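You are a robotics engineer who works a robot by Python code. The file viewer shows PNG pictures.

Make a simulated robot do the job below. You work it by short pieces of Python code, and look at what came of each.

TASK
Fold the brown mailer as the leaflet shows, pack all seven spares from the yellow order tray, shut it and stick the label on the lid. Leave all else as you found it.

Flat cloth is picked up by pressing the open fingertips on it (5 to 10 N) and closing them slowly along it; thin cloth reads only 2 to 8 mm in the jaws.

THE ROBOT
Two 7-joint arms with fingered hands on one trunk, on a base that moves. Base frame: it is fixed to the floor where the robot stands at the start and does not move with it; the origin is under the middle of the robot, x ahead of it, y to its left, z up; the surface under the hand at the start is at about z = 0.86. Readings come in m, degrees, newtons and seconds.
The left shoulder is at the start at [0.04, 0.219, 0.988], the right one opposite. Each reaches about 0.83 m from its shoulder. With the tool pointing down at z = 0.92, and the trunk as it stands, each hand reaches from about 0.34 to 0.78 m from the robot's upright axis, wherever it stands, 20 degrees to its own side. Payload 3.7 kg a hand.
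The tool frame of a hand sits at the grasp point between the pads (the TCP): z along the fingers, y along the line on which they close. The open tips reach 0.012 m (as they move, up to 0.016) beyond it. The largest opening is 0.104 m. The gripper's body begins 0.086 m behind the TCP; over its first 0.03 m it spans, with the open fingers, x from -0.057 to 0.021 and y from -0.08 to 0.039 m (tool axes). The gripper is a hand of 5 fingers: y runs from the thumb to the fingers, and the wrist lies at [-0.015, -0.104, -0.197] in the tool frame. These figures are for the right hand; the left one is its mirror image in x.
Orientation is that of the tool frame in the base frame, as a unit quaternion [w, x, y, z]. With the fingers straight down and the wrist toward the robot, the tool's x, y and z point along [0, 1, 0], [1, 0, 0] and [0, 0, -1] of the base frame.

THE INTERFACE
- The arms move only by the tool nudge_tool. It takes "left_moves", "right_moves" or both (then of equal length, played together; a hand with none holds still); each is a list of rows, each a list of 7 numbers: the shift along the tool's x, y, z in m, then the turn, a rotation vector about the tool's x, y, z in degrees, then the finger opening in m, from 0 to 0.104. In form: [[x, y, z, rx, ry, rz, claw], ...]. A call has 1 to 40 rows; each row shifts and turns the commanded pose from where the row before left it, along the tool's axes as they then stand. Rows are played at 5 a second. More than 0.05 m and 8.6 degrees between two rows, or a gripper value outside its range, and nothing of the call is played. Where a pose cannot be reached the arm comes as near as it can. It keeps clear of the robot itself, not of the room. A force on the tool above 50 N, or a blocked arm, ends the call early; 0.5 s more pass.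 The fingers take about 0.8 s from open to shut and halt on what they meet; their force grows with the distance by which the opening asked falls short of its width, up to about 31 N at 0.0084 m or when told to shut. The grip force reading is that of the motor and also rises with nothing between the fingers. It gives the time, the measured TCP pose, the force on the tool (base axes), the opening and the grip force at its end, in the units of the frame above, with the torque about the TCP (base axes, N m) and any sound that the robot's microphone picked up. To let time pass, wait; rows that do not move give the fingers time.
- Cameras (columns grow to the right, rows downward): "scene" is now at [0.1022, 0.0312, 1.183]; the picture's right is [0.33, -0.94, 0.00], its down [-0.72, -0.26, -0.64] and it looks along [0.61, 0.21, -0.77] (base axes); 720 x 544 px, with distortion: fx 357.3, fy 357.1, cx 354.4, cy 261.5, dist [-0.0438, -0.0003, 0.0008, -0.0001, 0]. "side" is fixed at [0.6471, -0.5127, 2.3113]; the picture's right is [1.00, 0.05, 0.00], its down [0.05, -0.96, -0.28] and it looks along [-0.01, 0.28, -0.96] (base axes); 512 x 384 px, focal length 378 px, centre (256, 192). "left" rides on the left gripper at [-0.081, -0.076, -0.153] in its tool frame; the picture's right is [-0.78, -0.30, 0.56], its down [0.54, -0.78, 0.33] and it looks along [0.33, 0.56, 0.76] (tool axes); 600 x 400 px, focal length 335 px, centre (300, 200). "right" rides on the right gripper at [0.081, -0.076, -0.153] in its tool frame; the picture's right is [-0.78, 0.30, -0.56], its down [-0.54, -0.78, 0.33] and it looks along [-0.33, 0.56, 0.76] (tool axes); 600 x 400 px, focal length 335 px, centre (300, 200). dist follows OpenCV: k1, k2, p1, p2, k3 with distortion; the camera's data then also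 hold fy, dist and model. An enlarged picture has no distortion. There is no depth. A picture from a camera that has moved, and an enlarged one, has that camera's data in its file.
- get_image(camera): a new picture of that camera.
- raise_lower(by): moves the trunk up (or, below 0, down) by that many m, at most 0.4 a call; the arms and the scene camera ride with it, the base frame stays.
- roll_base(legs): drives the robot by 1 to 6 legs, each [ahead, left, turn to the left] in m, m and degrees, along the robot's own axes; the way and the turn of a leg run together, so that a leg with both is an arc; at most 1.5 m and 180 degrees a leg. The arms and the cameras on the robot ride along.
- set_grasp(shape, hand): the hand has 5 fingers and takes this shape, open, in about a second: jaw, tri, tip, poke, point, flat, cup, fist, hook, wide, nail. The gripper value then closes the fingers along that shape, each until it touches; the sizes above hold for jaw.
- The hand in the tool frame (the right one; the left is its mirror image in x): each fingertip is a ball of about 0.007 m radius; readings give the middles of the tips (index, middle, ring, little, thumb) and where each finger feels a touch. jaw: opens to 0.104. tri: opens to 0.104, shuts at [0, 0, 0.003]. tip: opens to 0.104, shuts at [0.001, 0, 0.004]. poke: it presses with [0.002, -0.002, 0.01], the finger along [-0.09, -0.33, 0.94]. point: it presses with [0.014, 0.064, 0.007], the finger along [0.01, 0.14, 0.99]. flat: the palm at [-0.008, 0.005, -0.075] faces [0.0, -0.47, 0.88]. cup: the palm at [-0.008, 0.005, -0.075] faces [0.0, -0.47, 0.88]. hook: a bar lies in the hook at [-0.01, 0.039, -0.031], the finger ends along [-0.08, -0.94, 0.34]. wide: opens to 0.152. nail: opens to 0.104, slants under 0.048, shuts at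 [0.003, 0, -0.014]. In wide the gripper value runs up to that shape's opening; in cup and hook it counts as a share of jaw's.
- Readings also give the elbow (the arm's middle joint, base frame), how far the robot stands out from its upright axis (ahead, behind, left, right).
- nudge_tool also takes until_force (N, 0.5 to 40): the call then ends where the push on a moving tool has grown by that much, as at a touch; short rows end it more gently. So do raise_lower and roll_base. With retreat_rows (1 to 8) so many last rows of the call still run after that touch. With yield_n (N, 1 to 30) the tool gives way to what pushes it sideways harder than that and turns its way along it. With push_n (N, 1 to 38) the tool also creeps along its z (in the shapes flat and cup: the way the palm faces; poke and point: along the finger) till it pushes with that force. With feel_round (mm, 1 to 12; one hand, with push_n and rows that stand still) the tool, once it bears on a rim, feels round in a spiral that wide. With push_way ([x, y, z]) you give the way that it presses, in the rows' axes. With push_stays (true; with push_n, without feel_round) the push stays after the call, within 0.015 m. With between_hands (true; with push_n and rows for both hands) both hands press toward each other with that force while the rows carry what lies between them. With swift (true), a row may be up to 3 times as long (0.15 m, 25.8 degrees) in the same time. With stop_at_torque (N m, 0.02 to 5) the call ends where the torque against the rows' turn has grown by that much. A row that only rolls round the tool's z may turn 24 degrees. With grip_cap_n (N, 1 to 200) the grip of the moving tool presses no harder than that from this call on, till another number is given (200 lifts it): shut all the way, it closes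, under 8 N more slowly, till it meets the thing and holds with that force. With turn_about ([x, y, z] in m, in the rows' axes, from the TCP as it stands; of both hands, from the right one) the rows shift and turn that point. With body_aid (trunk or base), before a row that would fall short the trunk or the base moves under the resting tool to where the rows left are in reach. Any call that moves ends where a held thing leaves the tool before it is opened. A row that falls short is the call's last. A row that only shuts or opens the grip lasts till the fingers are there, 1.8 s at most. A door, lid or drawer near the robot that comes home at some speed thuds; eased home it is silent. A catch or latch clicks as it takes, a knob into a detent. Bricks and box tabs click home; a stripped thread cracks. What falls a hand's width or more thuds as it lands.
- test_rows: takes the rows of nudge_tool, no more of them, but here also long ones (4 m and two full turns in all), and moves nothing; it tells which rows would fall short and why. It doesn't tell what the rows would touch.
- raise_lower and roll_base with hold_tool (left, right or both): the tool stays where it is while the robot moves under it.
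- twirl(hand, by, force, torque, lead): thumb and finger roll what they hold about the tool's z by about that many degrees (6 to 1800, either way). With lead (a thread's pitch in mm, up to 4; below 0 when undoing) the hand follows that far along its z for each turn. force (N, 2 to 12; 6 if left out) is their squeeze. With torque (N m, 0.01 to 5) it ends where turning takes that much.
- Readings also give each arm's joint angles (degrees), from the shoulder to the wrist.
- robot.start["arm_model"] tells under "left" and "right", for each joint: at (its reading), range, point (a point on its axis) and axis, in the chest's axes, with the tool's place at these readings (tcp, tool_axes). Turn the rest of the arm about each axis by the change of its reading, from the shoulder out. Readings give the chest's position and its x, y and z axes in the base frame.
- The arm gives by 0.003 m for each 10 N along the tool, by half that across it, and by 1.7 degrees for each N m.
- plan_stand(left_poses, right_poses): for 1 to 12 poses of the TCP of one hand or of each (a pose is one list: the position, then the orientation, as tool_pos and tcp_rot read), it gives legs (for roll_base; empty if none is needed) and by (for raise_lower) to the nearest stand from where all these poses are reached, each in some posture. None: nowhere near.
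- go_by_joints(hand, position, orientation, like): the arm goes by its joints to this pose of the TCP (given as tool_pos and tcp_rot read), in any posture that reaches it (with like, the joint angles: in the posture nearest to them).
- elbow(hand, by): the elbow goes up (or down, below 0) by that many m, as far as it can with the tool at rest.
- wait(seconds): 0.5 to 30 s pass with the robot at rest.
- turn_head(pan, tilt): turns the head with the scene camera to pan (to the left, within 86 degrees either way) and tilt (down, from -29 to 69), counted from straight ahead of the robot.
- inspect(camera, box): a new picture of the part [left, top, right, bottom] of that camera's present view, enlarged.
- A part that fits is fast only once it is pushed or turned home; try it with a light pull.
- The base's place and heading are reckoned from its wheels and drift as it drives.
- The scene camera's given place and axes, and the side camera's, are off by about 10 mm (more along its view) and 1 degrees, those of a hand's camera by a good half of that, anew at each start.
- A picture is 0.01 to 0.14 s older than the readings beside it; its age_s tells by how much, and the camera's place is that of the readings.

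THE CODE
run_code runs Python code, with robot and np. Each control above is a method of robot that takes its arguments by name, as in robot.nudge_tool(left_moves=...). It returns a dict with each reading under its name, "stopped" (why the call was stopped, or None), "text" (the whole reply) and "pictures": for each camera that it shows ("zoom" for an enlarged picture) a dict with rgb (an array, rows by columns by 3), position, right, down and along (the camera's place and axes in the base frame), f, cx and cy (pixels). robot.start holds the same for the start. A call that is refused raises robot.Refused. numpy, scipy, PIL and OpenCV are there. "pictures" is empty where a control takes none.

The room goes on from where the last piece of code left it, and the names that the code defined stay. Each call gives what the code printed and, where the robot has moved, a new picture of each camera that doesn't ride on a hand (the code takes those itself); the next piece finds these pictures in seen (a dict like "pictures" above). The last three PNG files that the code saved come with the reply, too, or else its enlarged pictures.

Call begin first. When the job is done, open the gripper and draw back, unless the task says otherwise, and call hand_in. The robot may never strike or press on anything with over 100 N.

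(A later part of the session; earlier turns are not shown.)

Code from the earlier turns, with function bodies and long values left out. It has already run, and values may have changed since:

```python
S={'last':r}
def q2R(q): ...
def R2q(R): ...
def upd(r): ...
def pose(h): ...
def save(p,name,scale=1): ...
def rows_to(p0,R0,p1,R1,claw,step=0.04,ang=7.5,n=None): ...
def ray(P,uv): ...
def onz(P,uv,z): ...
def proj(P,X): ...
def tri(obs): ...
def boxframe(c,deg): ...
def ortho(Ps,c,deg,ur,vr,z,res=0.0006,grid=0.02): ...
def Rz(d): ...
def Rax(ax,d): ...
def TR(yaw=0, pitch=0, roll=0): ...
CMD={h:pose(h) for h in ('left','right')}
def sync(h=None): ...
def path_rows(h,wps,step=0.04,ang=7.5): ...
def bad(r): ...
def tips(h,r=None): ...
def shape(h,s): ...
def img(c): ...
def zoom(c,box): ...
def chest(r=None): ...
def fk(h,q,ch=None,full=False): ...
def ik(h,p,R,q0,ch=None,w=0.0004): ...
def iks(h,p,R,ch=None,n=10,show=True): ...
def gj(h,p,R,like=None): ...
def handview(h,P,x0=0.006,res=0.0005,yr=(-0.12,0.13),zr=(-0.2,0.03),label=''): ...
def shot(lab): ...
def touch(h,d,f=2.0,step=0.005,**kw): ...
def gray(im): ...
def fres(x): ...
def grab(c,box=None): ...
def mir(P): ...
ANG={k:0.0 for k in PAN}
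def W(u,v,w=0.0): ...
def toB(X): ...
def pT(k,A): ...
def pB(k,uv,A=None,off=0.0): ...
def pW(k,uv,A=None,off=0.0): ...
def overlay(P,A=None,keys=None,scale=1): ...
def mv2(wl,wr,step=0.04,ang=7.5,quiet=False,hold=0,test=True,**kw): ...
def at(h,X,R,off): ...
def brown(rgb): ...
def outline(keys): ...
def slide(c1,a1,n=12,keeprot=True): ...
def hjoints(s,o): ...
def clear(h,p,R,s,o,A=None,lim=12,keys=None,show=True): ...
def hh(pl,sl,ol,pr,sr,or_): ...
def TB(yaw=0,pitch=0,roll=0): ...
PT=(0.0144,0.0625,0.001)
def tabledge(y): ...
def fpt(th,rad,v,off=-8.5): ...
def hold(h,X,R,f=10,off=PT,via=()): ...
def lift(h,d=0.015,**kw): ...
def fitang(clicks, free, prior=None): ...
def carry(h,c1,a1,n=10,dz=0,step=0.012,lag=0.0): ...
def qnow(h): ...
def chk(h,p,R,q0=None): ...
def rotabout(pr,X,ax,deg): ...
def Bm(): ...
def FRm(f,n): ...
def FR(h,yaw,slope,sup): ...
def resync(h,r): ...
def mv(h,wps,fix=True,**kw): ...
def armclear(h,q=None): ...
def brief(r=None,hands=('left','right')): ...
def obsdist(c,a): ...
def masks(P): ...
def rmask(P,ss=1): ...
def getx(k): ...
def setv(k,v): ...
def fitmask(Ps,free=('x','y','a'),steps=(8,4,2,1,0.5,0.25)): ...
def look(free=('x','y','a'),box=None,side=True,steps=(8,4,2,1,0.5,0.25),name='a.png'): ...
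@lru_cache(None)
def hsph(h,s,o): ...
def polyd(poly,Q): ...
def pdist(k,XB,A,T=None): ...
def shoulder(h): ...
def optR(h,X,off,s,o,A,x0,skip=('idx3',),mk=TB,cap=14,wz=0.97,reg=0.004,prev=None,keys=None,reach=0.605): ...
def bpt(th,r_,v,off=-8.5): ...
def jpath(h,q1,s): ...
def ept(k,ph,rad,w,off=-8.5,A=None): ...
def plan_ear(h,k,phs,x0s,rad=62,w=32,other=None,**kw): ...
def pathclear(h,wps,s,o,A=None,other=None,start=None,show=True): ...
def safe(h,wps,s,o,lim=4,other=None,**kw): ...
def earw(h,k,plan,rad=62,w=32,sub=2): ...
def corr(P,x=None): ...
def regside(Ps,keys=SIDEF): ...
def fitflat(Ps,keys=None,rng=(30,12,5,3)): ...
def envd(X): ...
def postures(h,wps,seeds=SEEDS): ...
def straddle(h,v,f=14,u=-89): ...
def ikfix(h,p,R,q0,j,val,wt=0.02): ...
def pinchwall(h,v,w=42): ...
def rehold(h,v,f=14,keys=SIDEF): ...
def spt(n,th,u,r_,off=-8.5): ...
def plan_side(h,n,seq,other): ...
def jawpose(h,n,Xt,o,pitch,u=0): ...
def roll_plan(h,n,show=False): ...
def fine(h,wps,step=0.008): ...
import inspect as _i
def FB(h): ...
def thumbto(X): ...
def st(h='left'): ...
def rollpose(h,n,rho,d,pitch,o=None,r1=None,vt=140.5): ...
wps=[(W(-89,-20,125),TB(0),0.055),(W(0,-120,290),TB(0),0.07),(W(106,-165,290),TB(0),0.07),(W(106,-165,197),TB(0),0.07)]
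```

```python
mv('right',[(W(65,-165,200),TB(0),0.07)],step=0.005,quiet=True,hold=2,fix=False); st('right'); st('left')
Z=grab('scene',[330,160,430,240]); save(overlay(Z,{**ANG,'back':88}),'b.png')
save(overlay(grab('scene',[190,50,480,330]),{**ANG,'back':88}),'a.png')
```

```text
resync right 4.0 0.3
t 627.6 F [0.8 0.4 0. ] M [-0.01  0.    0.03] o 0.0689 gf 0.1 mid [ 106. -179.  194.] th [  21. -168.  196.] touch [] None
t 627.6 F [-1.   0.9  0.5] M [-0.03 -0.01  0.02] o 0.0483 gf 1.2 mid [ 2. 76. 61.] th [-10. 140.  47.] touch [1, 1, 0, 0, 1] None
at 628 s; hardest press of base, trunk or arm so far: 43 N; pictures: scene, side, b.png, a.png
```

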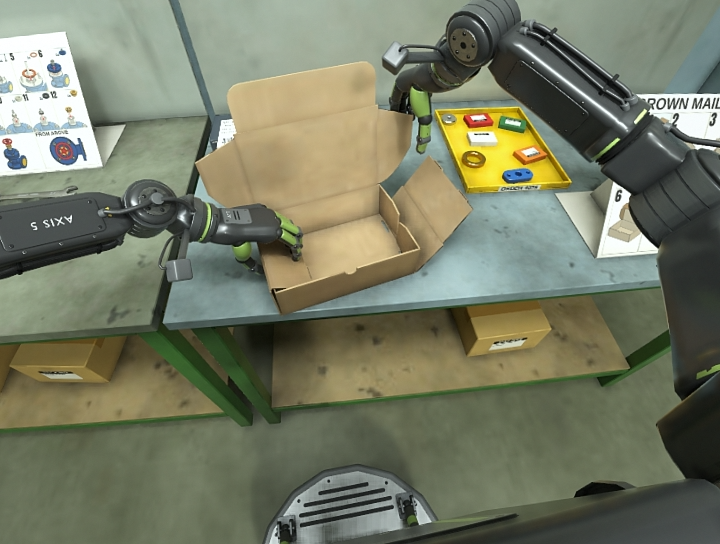

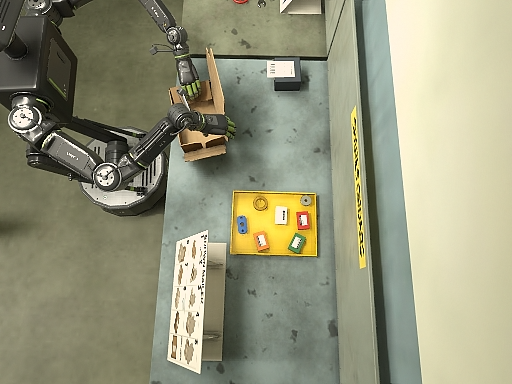

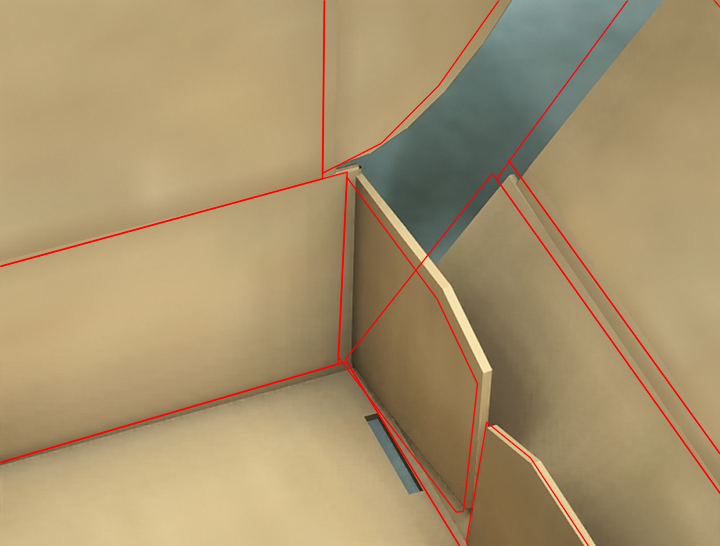

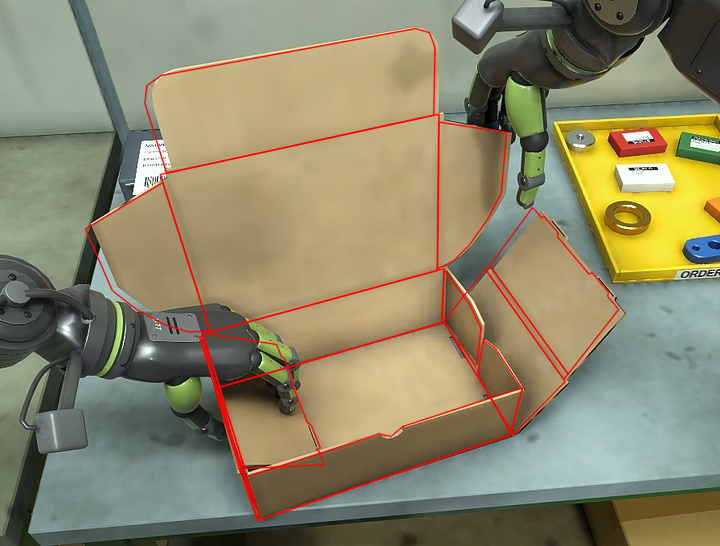

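```python
mv('right',[(CMD['right'][0]-Bm()[:,0]*0.009,None,0.07)],step=0.005,quiet=True,hold=2,fix=False); st('right')
Z=grab('scene',[330,160,430,240]); save(overlay(Z,{**ANG,'back':88}),'b.png')
ANG['back']=88; ANG['lid']=0
for rho in (128,134,140):
    w=rollpose('left','L',rho,57,10,r1=rho-84)
    r=mv('left',fine('left',[w]),quiet=True,fix=False,hold=3); print(rho,round(w[2],4)); st()
    if np.linalg.norm(FB('left'))>6: break
save(grab('left'),'a.png',scale=1.5)
```

```text
t 628.7 F [-0.2 -0.  -0.3] M [0.   0.01 0.  ] o 0.0689 gf 0.1 mid [  96. -178.  195.] th [  11. -167.  197.] touch [] None
128 0.0512
t 630.4 F [ 0.8 -0.2  0.3] M [-0.05 -0.03  0.02] o 0.0508 gf 0.1 mid [ 0. 76. 56.] th [-11. 143.  45.] touch [1, 1, 0, 0, 0] None
134 0.0484
t 631.4 F [-0.8 -0.2  0.8] M [ 0.02 -0.01 -0.05] o 0.0507 gf 0.1 mid [-1. 78. 50.] th [-11. 144.  40.] touch [0, 1, 1, 0, 0] None
140 0.045
t 632.7 F [-0.3  0.1  1.3] M [0.01 0.03 0.03] o 0.0403 gf 1.4 mid [ 1. 83. 44.] th [-10. 137.  36.] touch [1, 1, 0, 0, 1] None
at 633 s; hardest press of base, trunk or arm so far: 43 N; pictures: scene, side, b.png, a.png
```

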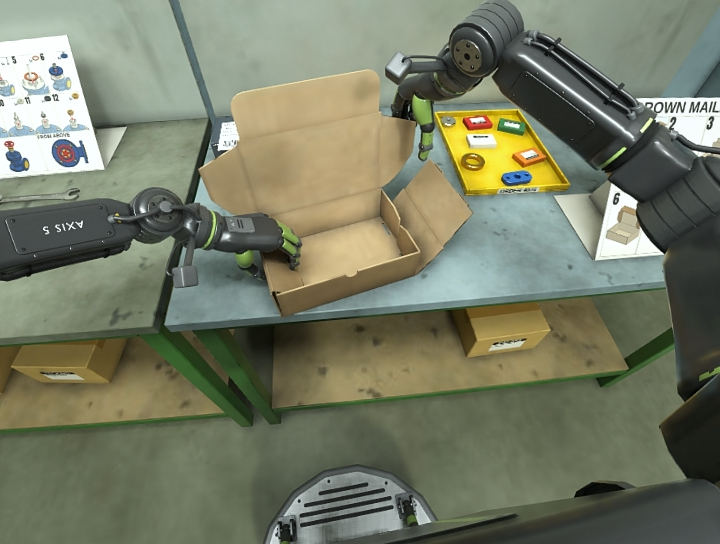

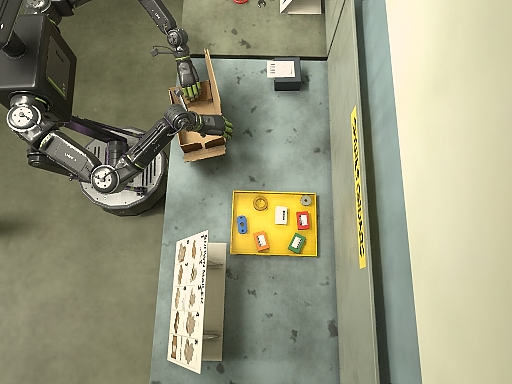

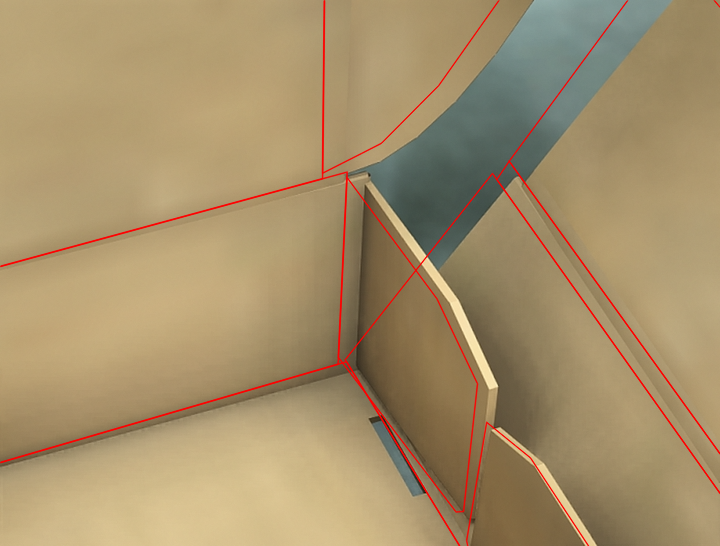

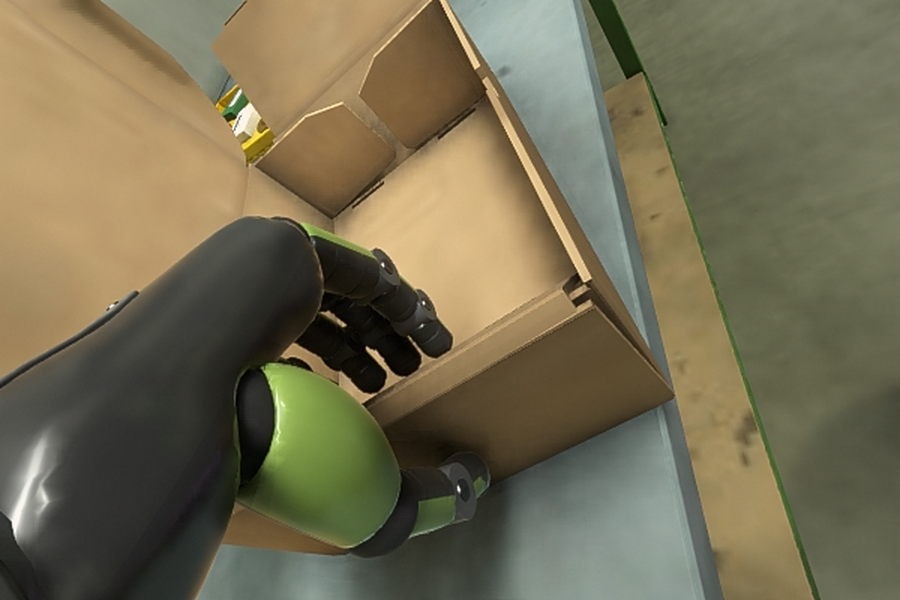

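```python
for rho,pit in ((147,7),(154,4),(161,2),(167,1)):
    w=rollpose('left','L',rho,55,pit,r1=rho-85,vt=139.5)
    r=mv('left',fine('left',[w]),quiet=True,fix=False,hold=3); print(rho,round(w[2],4)); st()
    if 'sound' in r['text'] or 'click' in r['text']: print(r['text'][-400:])
    if np.linalg.norm(FB('left'))>6: break
save(grab('left'),'a.png',scale=1.5); save(overlay(grab('scene',[220,200,380,330]),{**ANG,'rimL':rho-85,'inL':85}),'b.png')
```

```text
147 0.0378
t 634.0 F [ 0.3 -0.3  0.1] M [-0.03 -0.02  0.  ] o 0.0298 gf 0.7 mid [ 0. 90. 41.] th [-12. 135.  37.] touch [1, 1, 0, 0, 1] None
154 0.0325
t 634.9 F [ 0.2 -0.2  1. ] M [-0.02  0.03 -0.03] o 0.0325 gf 0.0 mid [ 0. 92. 36.] th [-11. 139.  34.] touch [1, 1, 0, 0, 0] None
161 0.0269
t 636.2 F [-0.1  0.   0.9] M [ 0.02 -0.02 -0.01] o 0.0207 gf 1.2 mid [  2. 100.  31.] th [ -9. 134.  30.] touch [1, 1, 0, 0, 1] None
167 0.0217
t 637.6 F [ 0.2 -1.   0.5] M [-0.03 -0.    0.  ] o 0.021 gf 0.0 mid [  1. 102.  28.] th [-10. 138.  28.] touch [1, 1, 0, 0, 1] None
at 638 s; hardest press of base, trunk or arm so far: 43 N; pictures: scene, side, a.png, b.png
```

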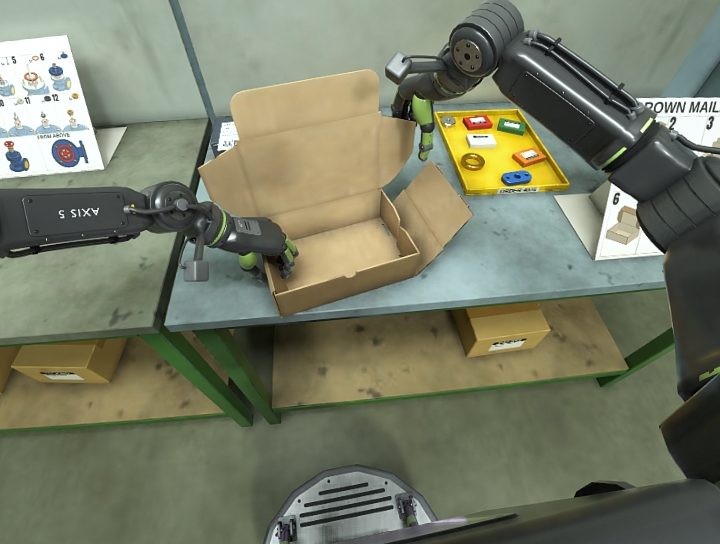

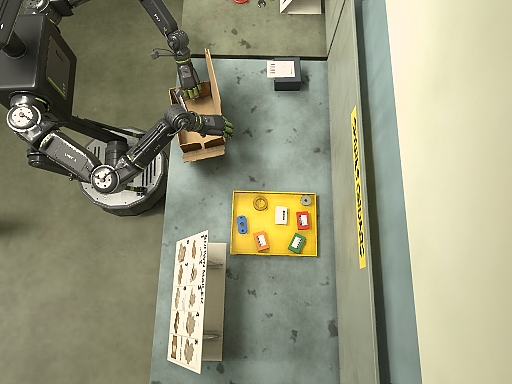

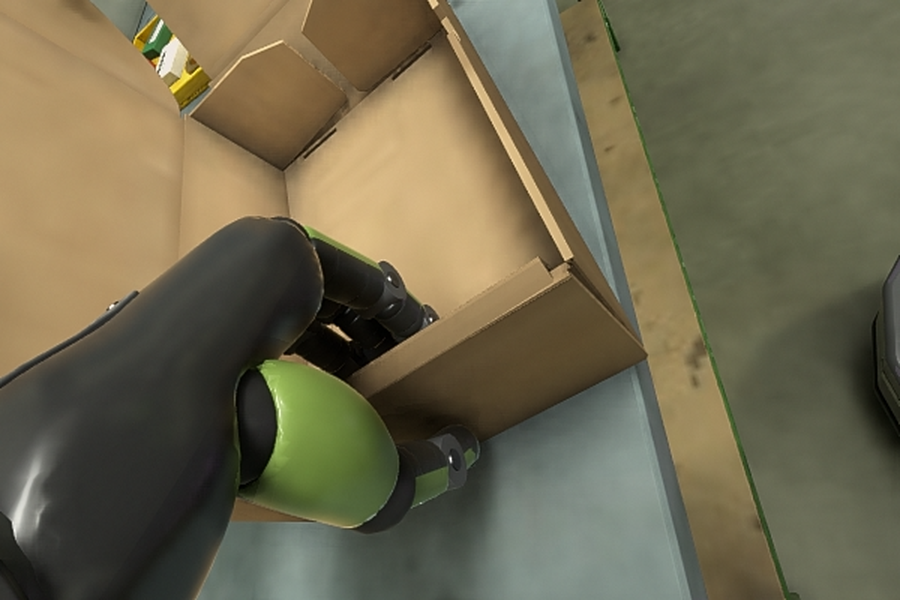

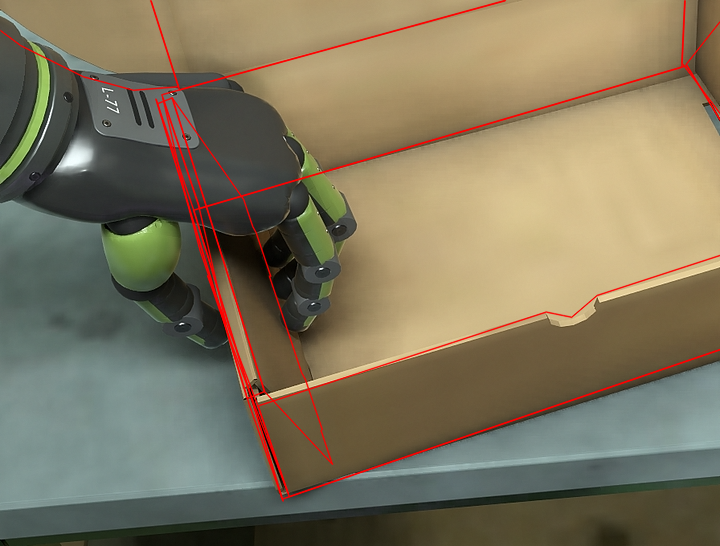

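```python
def snd(r):
    for k in r:
        if 'sound' in k or 'hear' in k or 'micro' in k: print('SOUND',k,r[k])
r=mv('left',[(W(-11,123.5,31),TB(-90,0),0.014)],quiet=True,fix=False,hold=3,grip_cap_n=14); st(); snd(r)
r=mv('left',[(W(-11,126,31),TB(-90,0),0.0)],quiet=True,fix=False,hold=5,grip_cap_n=14); st(); snd(r); print(r['text'])
save(grab('left'),'a.png',scale=1.5); save(grab('scene',[220,200,380,330]),'b.png')
```

```text
t 638.9 F [-0.  -0.8  0.7] M [ 0.03 -0.03 -0.04] o 0.0146 gf 5.5 mid [  0. 110.  27.] th [-11. 133.  31.] touch [1, 1, 1, 1, 1] None
t 640.6 F [-0.8 -0.5 -0.5] M [ 0.01  0.02 -0.06] o 0.01 gf 14.0 mid [  1. 112.  29.] th [-10. 133.  30.] touch [1, 1, 1, 1, 1] None
clock: 640.6
left_tool_pos: [0.3404, 0.3239, 0.8945]
left_tcp_rot: [0.0, 0.989, 0.148, 0.001]
left_contact_force: [-0.6, -0.7, -0.5]
left_mean force: [-0.34, -0.1, -0.04]
left_moment: [0.0, 0.02, -0.06]
left_opening: 0.01
left_finger_force: 14.0
left_shape: jaw
left_fingertips: [[-0.0071, 0.0106, 0.003], [0.0108, 0.0134, 0.0031], [0.0271, 0.0127, -0.0003], [0.0432, 0.0134, -0.012], [0.0001, -0.0085, 0.0021]]
left_touch: [[-0.0063, 0.0059, 0.0035], [0.0112, 0.0072, 0.0028], [0.0272, 0.0076, -0.0003], [0.0431, 0.008, -0.0124], [-0.0003, -0.0025, 0.0018]]
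left_joint angles: [97.0, 29.8, -126.0, 87.1, -48.0, 27.7, 129.2]
left_elbow: [0.1365, 0.5982, 1.244]
right_tool_pos: [0.488, 0.0636, 1.062]
right_tcp_rot: [-0.002, 0.593, 0.805, 0.001]
right_contact_force: [-0.9, 0.7, 0.4]
right_mean force: [0.1, 0.0, 0.18]
right_moment: [-0.03, -0.02, -0.03]
right_opening: 0.0689
right_finger_force: 0.0
right_shape: jaw
right_fingertips: [[0.0057, 0.0426, 0.003], [-0.0108, 0.0422, 0.0044], [-0.0286, 0.0413, 0.0003], [-0.0426, 0.0446, -0.0132], [0.0002, -0.043, 0.0029]]
right_joint angles: [78.7, 39.5, -64.4, 83.1, 61.7, -73.6, 28.0]
right_elbow: [0.1778, -0.1703, 1.1805]
left joints allow a turn about the tool's z of: [330.0, -20.0]
trunk travel left (down, up): [-0.46, 0.012]
robot x, y, heading: [-0.1509, 0.2095, 5.4]
stands out: [0.698, 0.297, 0.441, 0.484]
chest position: [-0.1478, 0.2088, 1.2223]
chest axes: [[0.9958, 0.092, -0.0036], [-0.092, 0.9958, 0.0004], [0.0036, -0.0001, 1.0]]
head pan, tilt: [-10.1, 52.0]
hardest press of base, trunk or arm so far: 43 N
stops so far: 1
at 641 s; hardest press of base, trunk or arm so far: 43 N; pictures: scene, side, a.png, b.png
```

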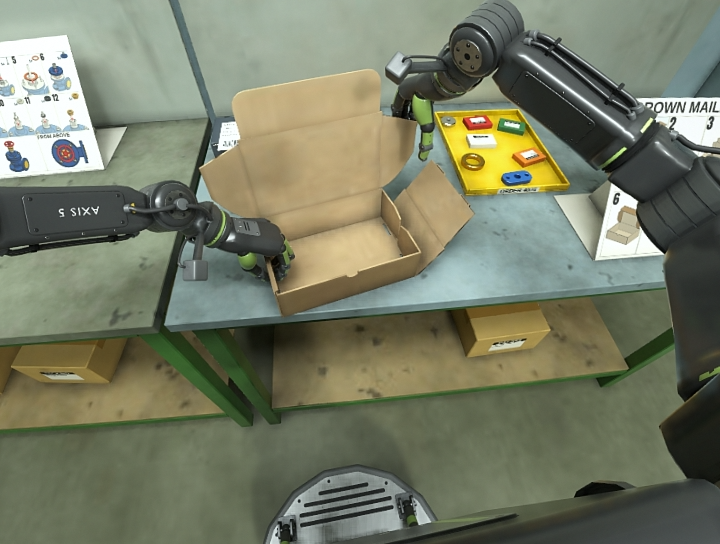

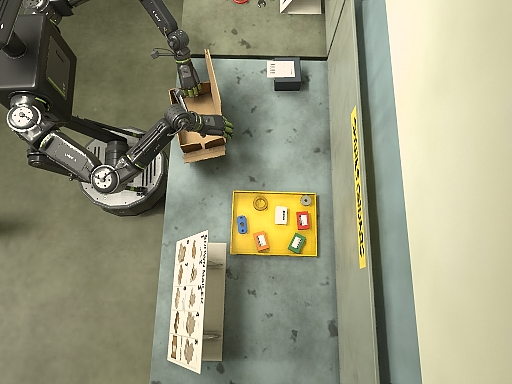

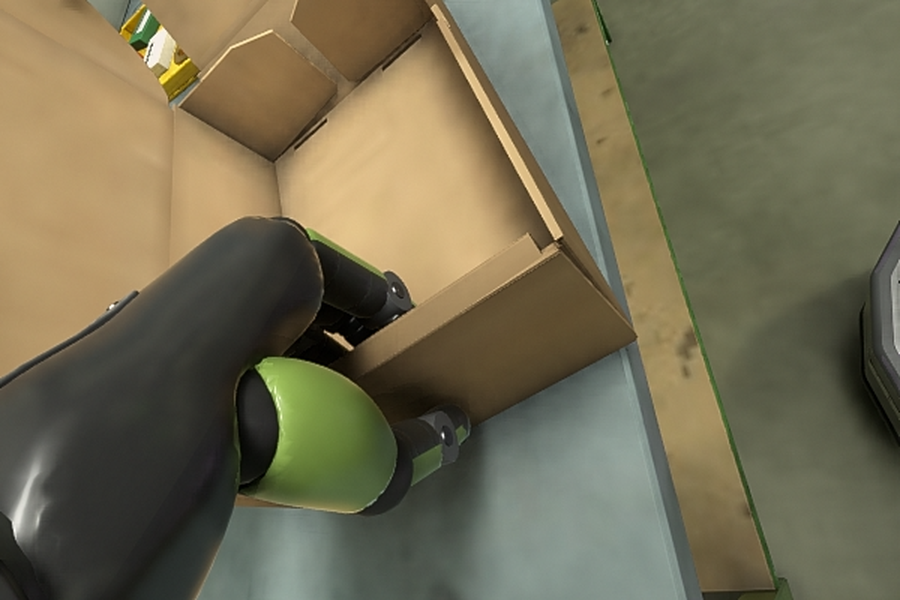

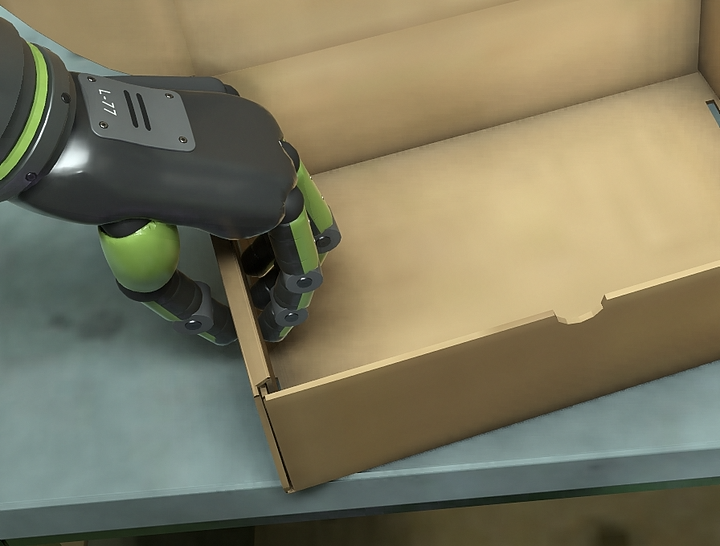

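```python
r=mv('left',[(None,None,0.0)],quiet=True,fix=False,hold=6,grip_cap_n=30); st(); snd(r); print([k for k in r if k not in ('text',)][-12:])
save(grab('right'),'a.png',scale=1.5); save(grab('scene',[250,245,330,325]),'b.png'); save(grab('left',[320,130,440,250]),'c.png')
```

```text
t 642.2 F [ 0.5 -0.6 -1.3] M [ 0.02  0.1  -0.18] o 0.0078 gf 30.0 mid [  1. 112.  30.] th [-10. 132.  29.] touch [1, 1, 1, 1, 1] None
['right_joint angles', 'right_elbow', "left joints allow a turn about the tool's z of", 'trunk travel left (down, up)', 'robot x, y, heading', 'stands out', 'chest position', 'chest axes', 'head pan, tilt', 'hardest press of base, trunk or arm so far', 'stops so far', 'pictures']
at 642 s; hardest press of base, trunk or arm so far: 43 N; pictures: scene, side, a.png, b.png, c.png
```

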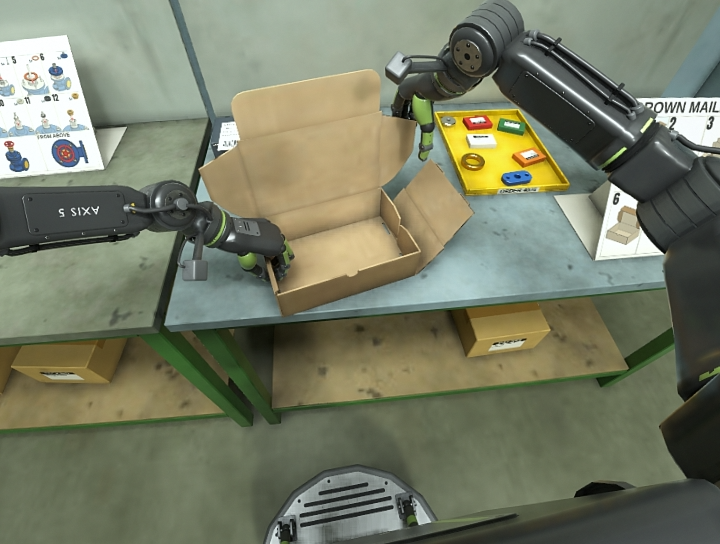

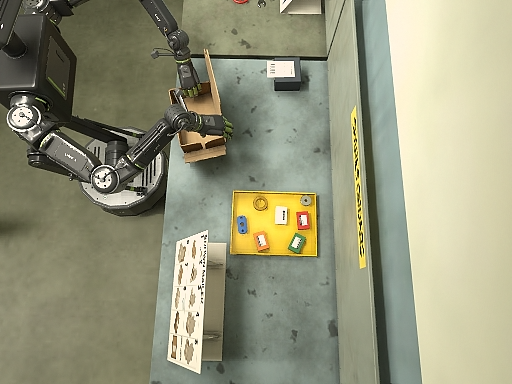

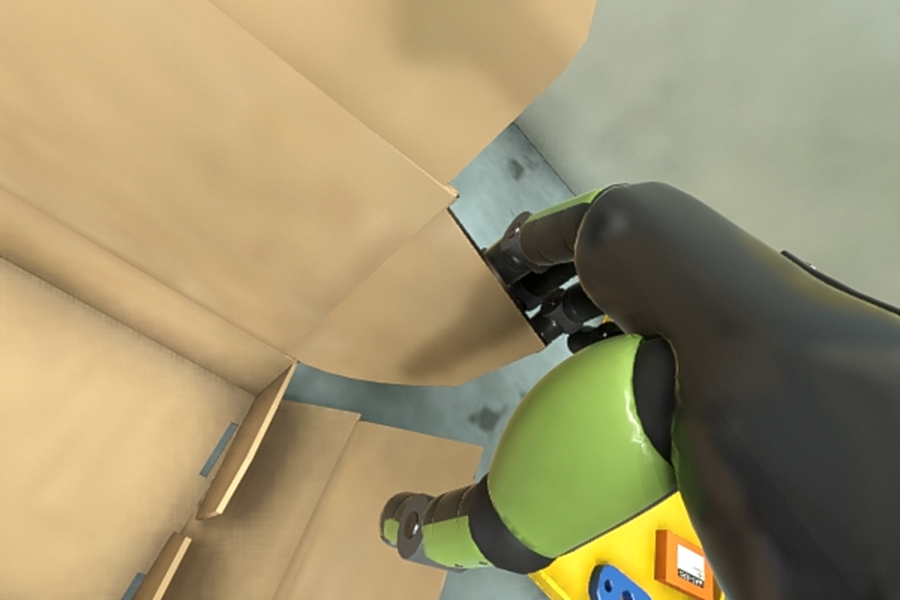

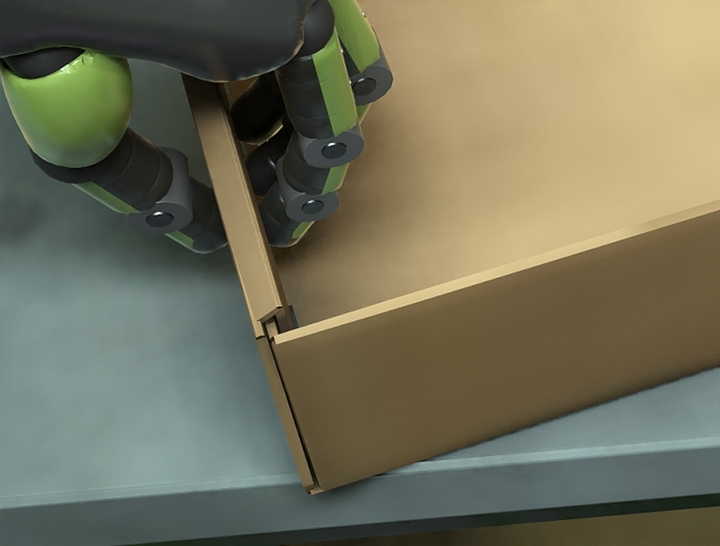

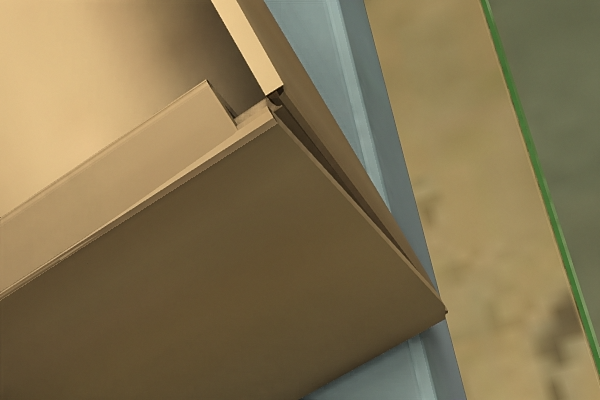

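```python
Za=grab('scene',[268,280,292,302]); save(Za,'a.png'); Zb=grab('left',[355,145,395,175]); save(Zb,'b.png')
print(Za['rgb'].shape, Za['f'], toB(Za['position']), toB(Zb['position']))
```

```text
(546, 720, 3) 5015.7 [-412.3594  121.3206  566.9473] [-97.9649 202.214  191.7351]
at 642 s; hardest press of base, trunk or arm so far: 43 N; pictures: a.png, b.png
```

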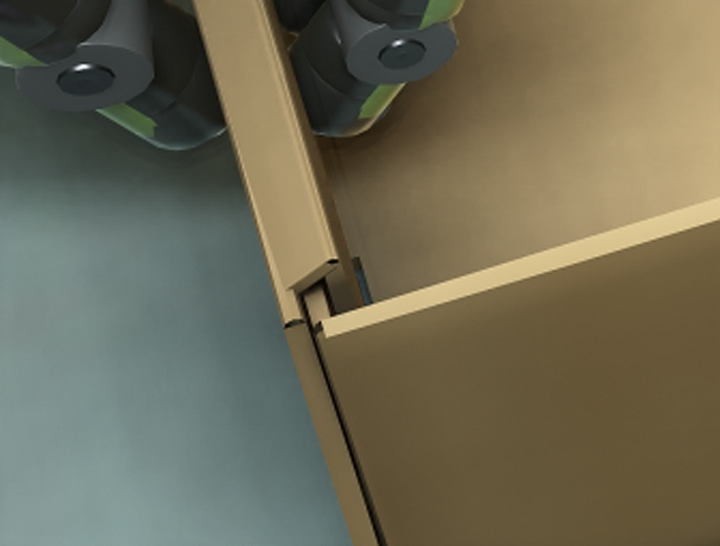

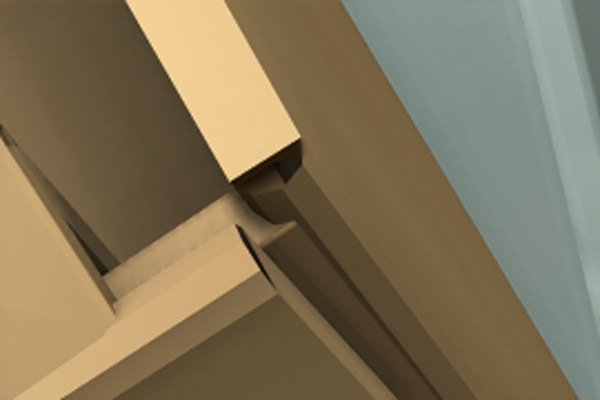

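```python
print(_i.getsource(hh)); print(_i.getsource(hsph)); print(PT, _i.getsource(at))
ANG.update(rimL=61,inL=119,back=88,lid=0)
P0=grab('scene',[230,170,470,330]); save(overlay(P0),'a.png')
for yaw,pit in ((0,10),(20,10),(40,10),(40,20),(60,15),(60,25)):
    R=TB(yaw,pit); p,_=at('right',W(-62,124,89),R,PT)
    print(yaw,pit,hh(pose('left'),'jaw',0.008,(p,R),'point',0.0)); postures('right',[(p+[0,0,0.05],R),(p,R)],seeds=[])
```

```text
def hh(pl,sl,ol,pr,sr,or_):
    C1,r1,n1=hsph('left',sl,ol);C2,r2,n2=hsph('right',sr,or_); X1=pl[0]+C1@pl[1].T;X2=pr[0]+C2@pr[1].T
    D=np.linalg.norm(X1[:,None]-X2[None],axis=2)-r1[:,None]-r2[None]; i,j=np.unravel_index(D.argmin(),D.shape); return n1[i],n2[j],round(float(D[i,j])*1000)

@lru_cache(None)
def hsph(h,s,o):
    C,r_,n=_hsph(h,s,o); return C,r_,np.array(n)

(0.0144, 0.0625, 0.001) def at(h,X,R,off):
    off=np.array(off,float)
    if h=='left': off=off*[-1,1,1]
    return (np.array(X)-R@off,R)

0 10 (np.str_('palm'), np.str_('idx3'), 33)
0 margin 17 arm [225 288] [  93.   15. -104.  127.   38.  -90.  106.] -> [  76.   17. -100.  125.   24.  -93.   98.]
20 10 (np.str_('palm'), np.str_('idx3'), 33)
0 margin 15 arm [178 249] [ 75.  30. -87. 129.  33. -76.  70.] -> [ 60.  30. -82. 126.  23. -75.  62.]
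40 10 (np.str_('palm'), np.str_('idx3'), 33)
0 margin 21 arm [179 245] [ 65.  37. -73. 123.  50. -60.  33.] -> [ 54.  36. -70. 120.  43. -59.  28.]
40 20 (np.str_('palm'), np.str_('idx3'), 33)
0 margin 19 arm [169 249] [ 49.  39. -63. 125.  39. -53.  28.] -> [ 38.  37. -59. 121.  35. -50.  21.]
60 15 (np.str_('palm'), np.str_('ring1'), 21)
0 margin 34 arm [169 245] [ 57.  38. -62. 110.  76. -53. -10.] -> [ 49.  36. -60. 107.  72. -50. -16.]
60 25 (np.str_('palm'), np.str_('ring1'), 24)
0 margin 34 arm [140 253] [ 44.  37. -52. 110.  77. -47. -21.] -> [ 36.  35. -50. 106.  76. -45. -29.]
at 642 s; hardest press of base, trunk or arm so far: 43 N; pictures: a.png
```

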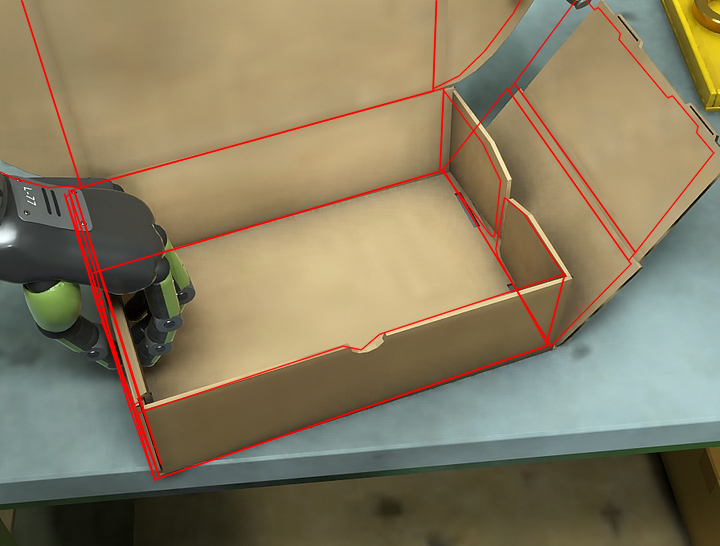

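```python
fitang([(P0,'front',(-163,129),(143,407)),(P0,'front',(-163,-129),(568,278)),(P0,'back',(163,-129),(452,90)),(P0,'base',(85,-129),(451,175))],['x','y','a','front','back'])
print(toB(tips('left')).round(0))
p=CMD['right'][0]
mv('right',[(p+Bm()[:,0]*0.015,None,0.07),(p+Bm()[:,0]*0.015+[0,0,0.09],None,0.07),(W(20,-150,300),TB(0),0.07),(W(-90,-40,250),TB(20,5),0.07)],quiet=True)
shape('right','point'); sync('right')
Rp=TB(30,10); p,_=at('right',W(-60,126,105),Rp,PT)
safe('right',[(p+[0,0,0.06],Rp),(p,Rp)],'point',0.0,other=(pose('left'),'jaw',0.008),quiet=True); st('right'); print(toB(tips('right'))[0].round(1)); st('left')
save(overlay(grab('scene',[230,170,470,330])),'a.png'); save(grab('left'),'b.png',scale=1.5)
```

```text
{'x': 383.6, 'y': 202.4, 'a': 16.1, 'front': 91.1, 'back': 85.3} res mm [1.7 1.7 0.9 0.6]
[[-14. 118.  29.]
 [  3. 116.  30.]
 [ 19. 117.  33.]
 [ 35. 118.  44.]
 [ -8. 135.  29.]]
resync right 3.1 0.4
path [(38, 'hand', 'palm/idx3'), (16, 'inL', 'idx3')]
t 649.3 F [ 0.2 -0.2 -1.2] M [ 0.01 -0.   -0.01] o 0.0958 gf 0.0 mid [-114.   65.  149.] th [-90. 109. 127.] touch [] None
[-57.6 124.  104.5]
t 649.3 F [-0.1 -0.3  0. ] M [-0.02  0.05  0.  ] o 0.007 gf 30.3 mid [  4. 118.  28.] th [ -7. 137.  29.] touch [1, 1, 1, 0, 1] None
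at 649 s; hardest press of base, trunk or arm so far: 43 N; pictures: scene, side, a.png, b.png
```

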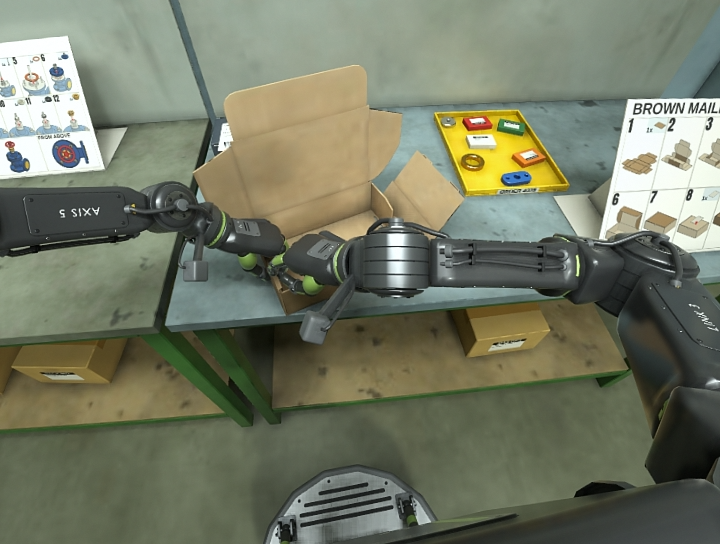

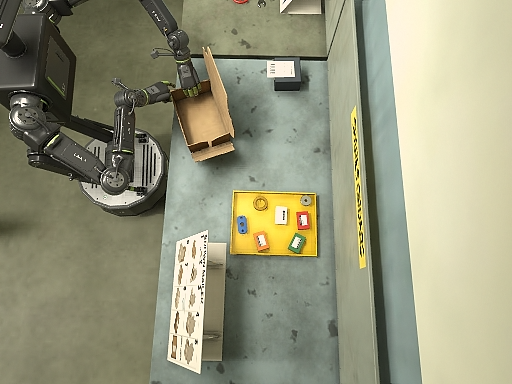

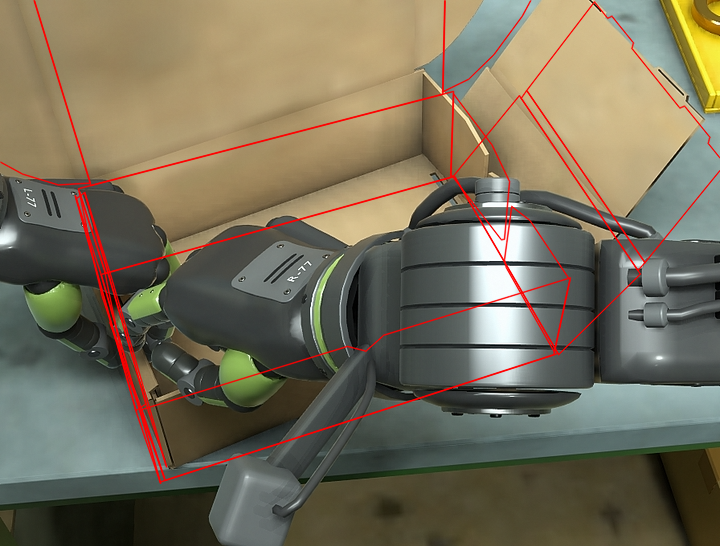

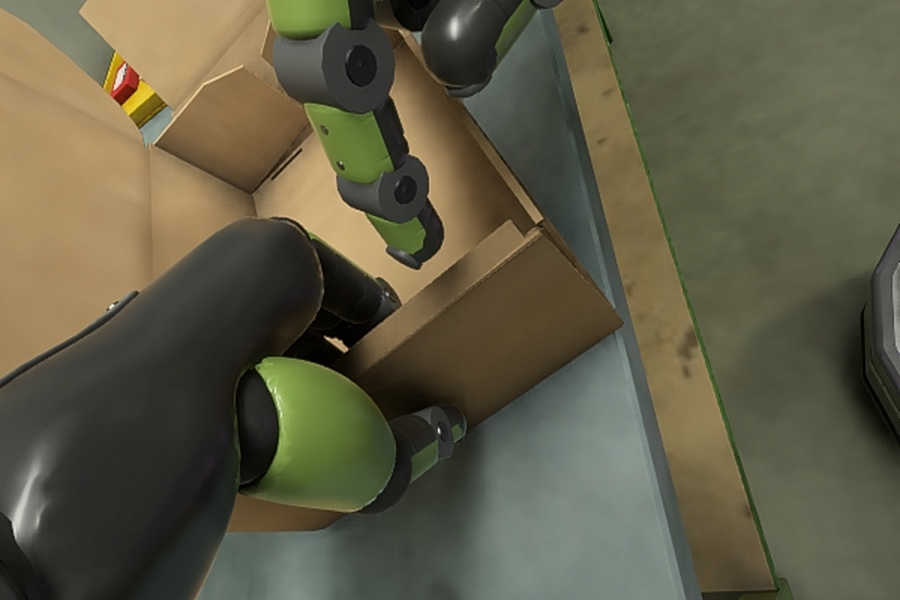

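```python
r=mv('left',[(None,None,0.0)],quiet=True,fix=False,hold=4,grip_cap_n=6); st()
P0=grab('scene',[240,160,420,330]); save(P0,'a.png'); Pl=grab('left'); save(Pl,'b.png',scale=1.5)
```

```text
t 650.6 F [-0.1  0.3 -0.6] M [ 0.01 -0.01  0.04] o 0.0095 gf 6.0 mid [  5. 119.  28.] th [ -8. 138.  28.] touch [1, 0, 1, 0, 1] None
at 651 s; hardest press of base, trunk or arm so far: 43 N; pictures: scene, side, a.png, b.png
```

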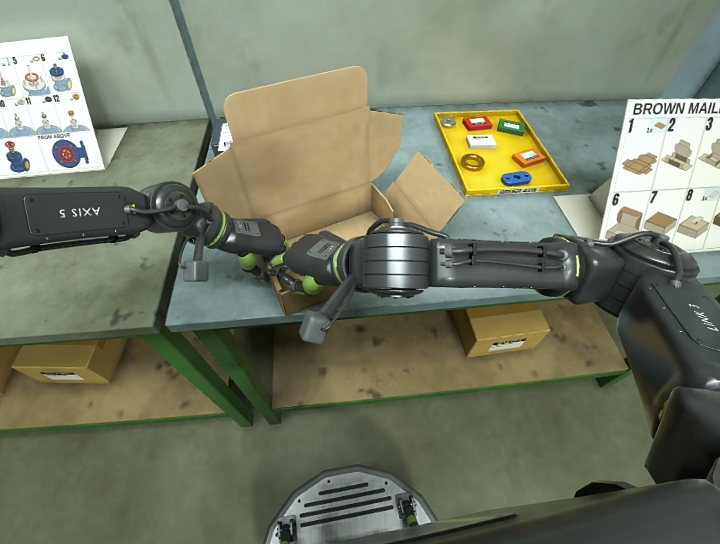

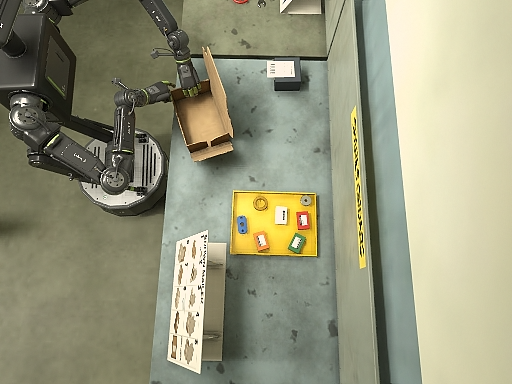

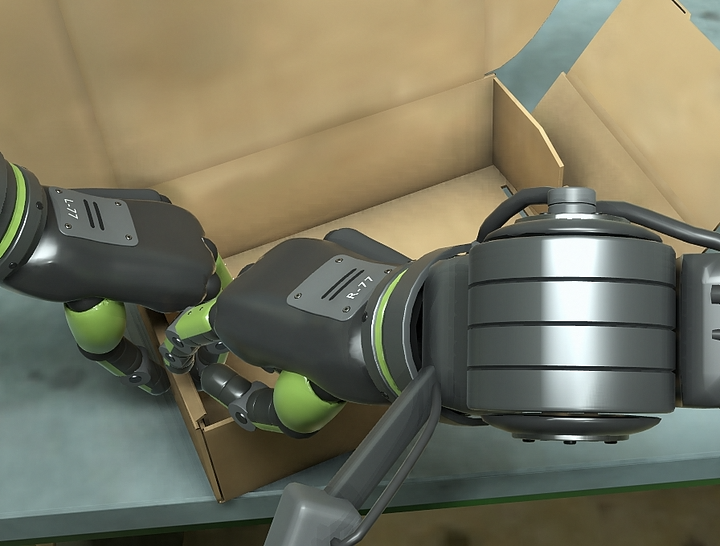

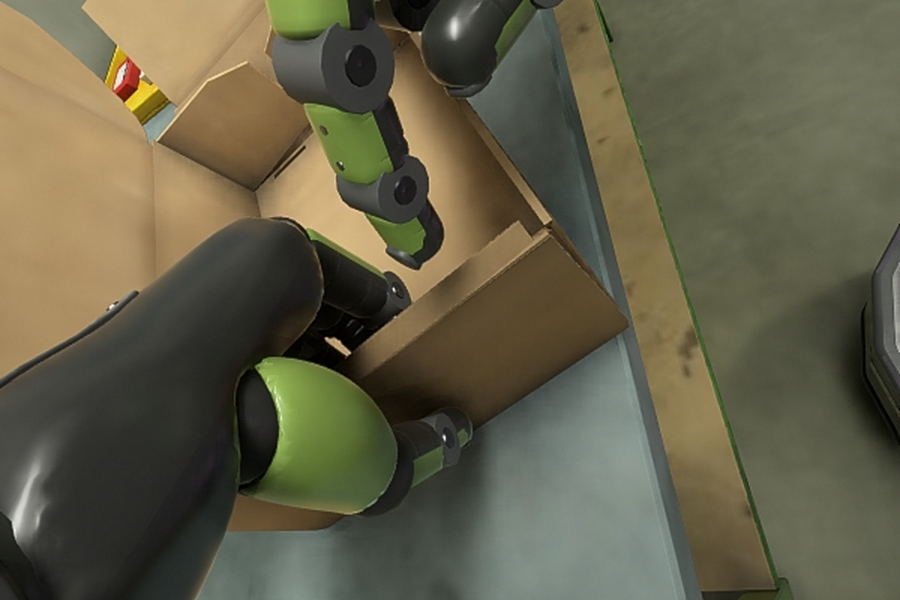

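```python
fitang([(P0,'front',(-163,129),(205,430)),(P0,'sideL',(-86,132),(221,500)),(P0,'back',(163,-129),(494,75)),(P0,'base',(85,-129),(493,166)),(Pl,'sideL',(-86,210),(550/1.5,231/1.5)),(Pl,'sideL',(-86,132),(627/1.5,323/1.5)),(P0,'ebR',(157,-184),(541,127))],['x','y','a','front','back','ebR'])
print(toB(tips('left')).round(0), toB(tips('right'))[0].round(1))
X=tri([(P0,(203,413)),(Pl,(518/1.5,222/1.5))]) if 'P' in _i.signature(tri).parameters or len(_i.signature(tri).parameters)==1 else None
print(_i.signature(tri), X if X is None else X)
save(overlay(P0),'a.png'); save(overlay(Pl,scale=1.5),'b.png')
```

```text
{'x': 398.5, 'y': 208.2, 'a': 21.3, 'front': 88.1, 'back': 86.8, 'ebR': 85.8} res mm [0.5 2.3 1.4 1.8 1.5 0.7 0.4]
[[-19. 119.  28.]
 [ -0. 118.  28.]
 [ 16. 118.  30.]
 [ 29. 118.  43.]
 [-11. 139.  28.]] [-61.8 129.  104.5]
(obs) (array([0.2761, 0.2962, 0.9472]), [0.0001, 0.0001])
at 651 s; hardest press of base, trunk or arm so far: 43 N; pictures: a.png, b.png
```

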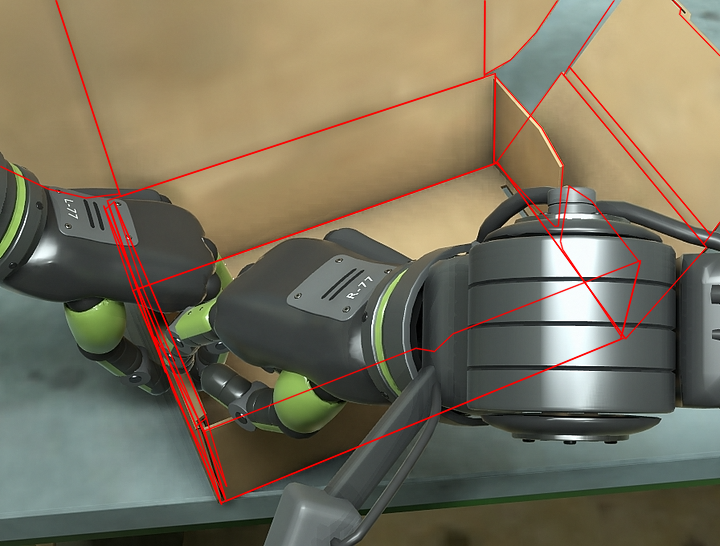

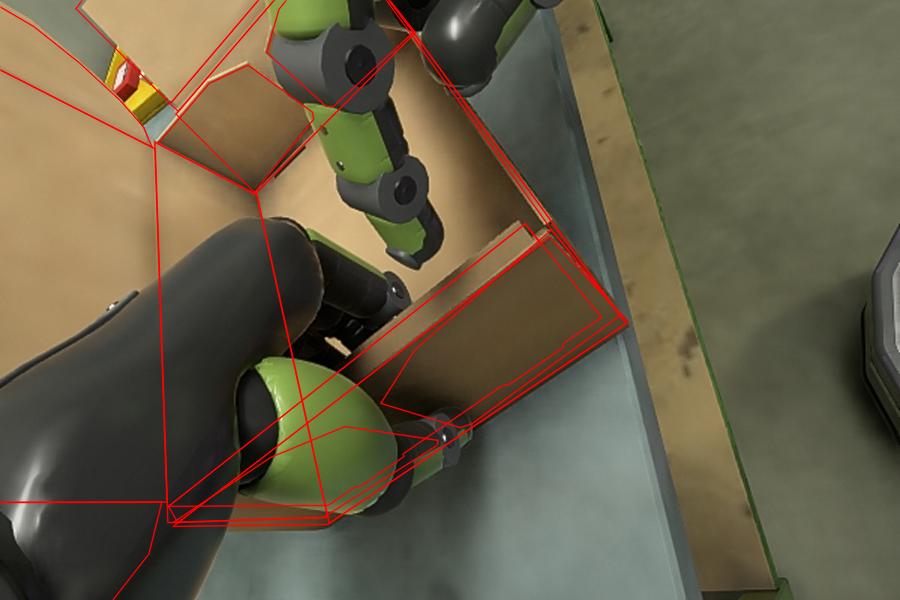

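```python
t=toB(tips('right'))[0]; p=CMD['right'][0]+(np.array([-60,127.3,97])-t)@Bm().T/1000
mv('right',[(p,None)],quiet=True); print(toB(tips('right'))[0].round(1))
r=touch('right',[0,0,-0.012],f=4,step=0.002) if False else None
rows,end,cl=path_rows('right',[(CMD['right'][0]+[0,0,-0.010],None)],0.002)
r=upd(robot.nudge_tool(right_moves=rows,until_force=4)); sync('right'); st('right'); print(toB(tips('right'))[0].round(1)); snd(r)
r=mv('right',[CMD['right']],hold=8,push_n=14,push_way=list(CMD['right'][1].T@np.array([0,0,-1.])),push_stays=True,quiet=True,test=False); st('right'); print(toB(tips('right'))[0].round(1)); snd(r); st('left')
print([l for l in r['text'].split('\n') if not l.startswith(('left_','right_'))])
save(grab('left',[240,90,440,230]),'a.png'); save(grab('scene',[270,270,310,320]),'b.png')
```

```text
resync right 3.0 0.3
[-61.5 127.2  97. ]
t 654.0 F [ 0.5  0.  -0.6] M [ 0.01 -0.02  0.02] o 0.0958 gf 0.0 mid [-123.   76.  132.] th [-96. 118. 110.] touch [] None
[-61.7 129.6  87.6]
t 656.3 F [-1.4  4.2  5.1] M [ 0.12 -0.29  0.23] o 0.0958 gf 0.0 mid [-124.   79.  107.] th [-97. 121.  86.] touch [1, 0, 0, 0, 0] None
[-65.  133.3  64. ]
t 656.3 F [-0.7 -2.6 -0.1] M [0.01 0.03 0.01] o 0.0061 gf 6.4 mid [ -3. 117.  30.] th [-12. 137.  29.] touch [1, 1, 1, 0, 1] None
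['clock: 656.3', "right joints allow a turn about the tool's z of: [70.0, -220.0]", 'trunk travel left (down, up): [-0.462, 0.01]', 'robot x, y, heading: [-0.1509, 0.2095, 5.4]', 'stands out: [0.566, 0.297, 0.441, 0.451]', 'chest position: [-0.1501, 0.2097, 1.2237]', 'chest axes: [[0.9958, 0.092, -0.0021], [-0.092, 0.9958, -0.0001], [0.002, 0.0003, 1.0]]', 'head pan, tilt: [-10.1, 52.0]', 'hardest press of base, trunk or arm so far: 43 N', 'stops so far: 1']
at 656 s; hardest press of base, trunk or arm so far: 43 N; pictures: scene, side, a.png, b.png
```

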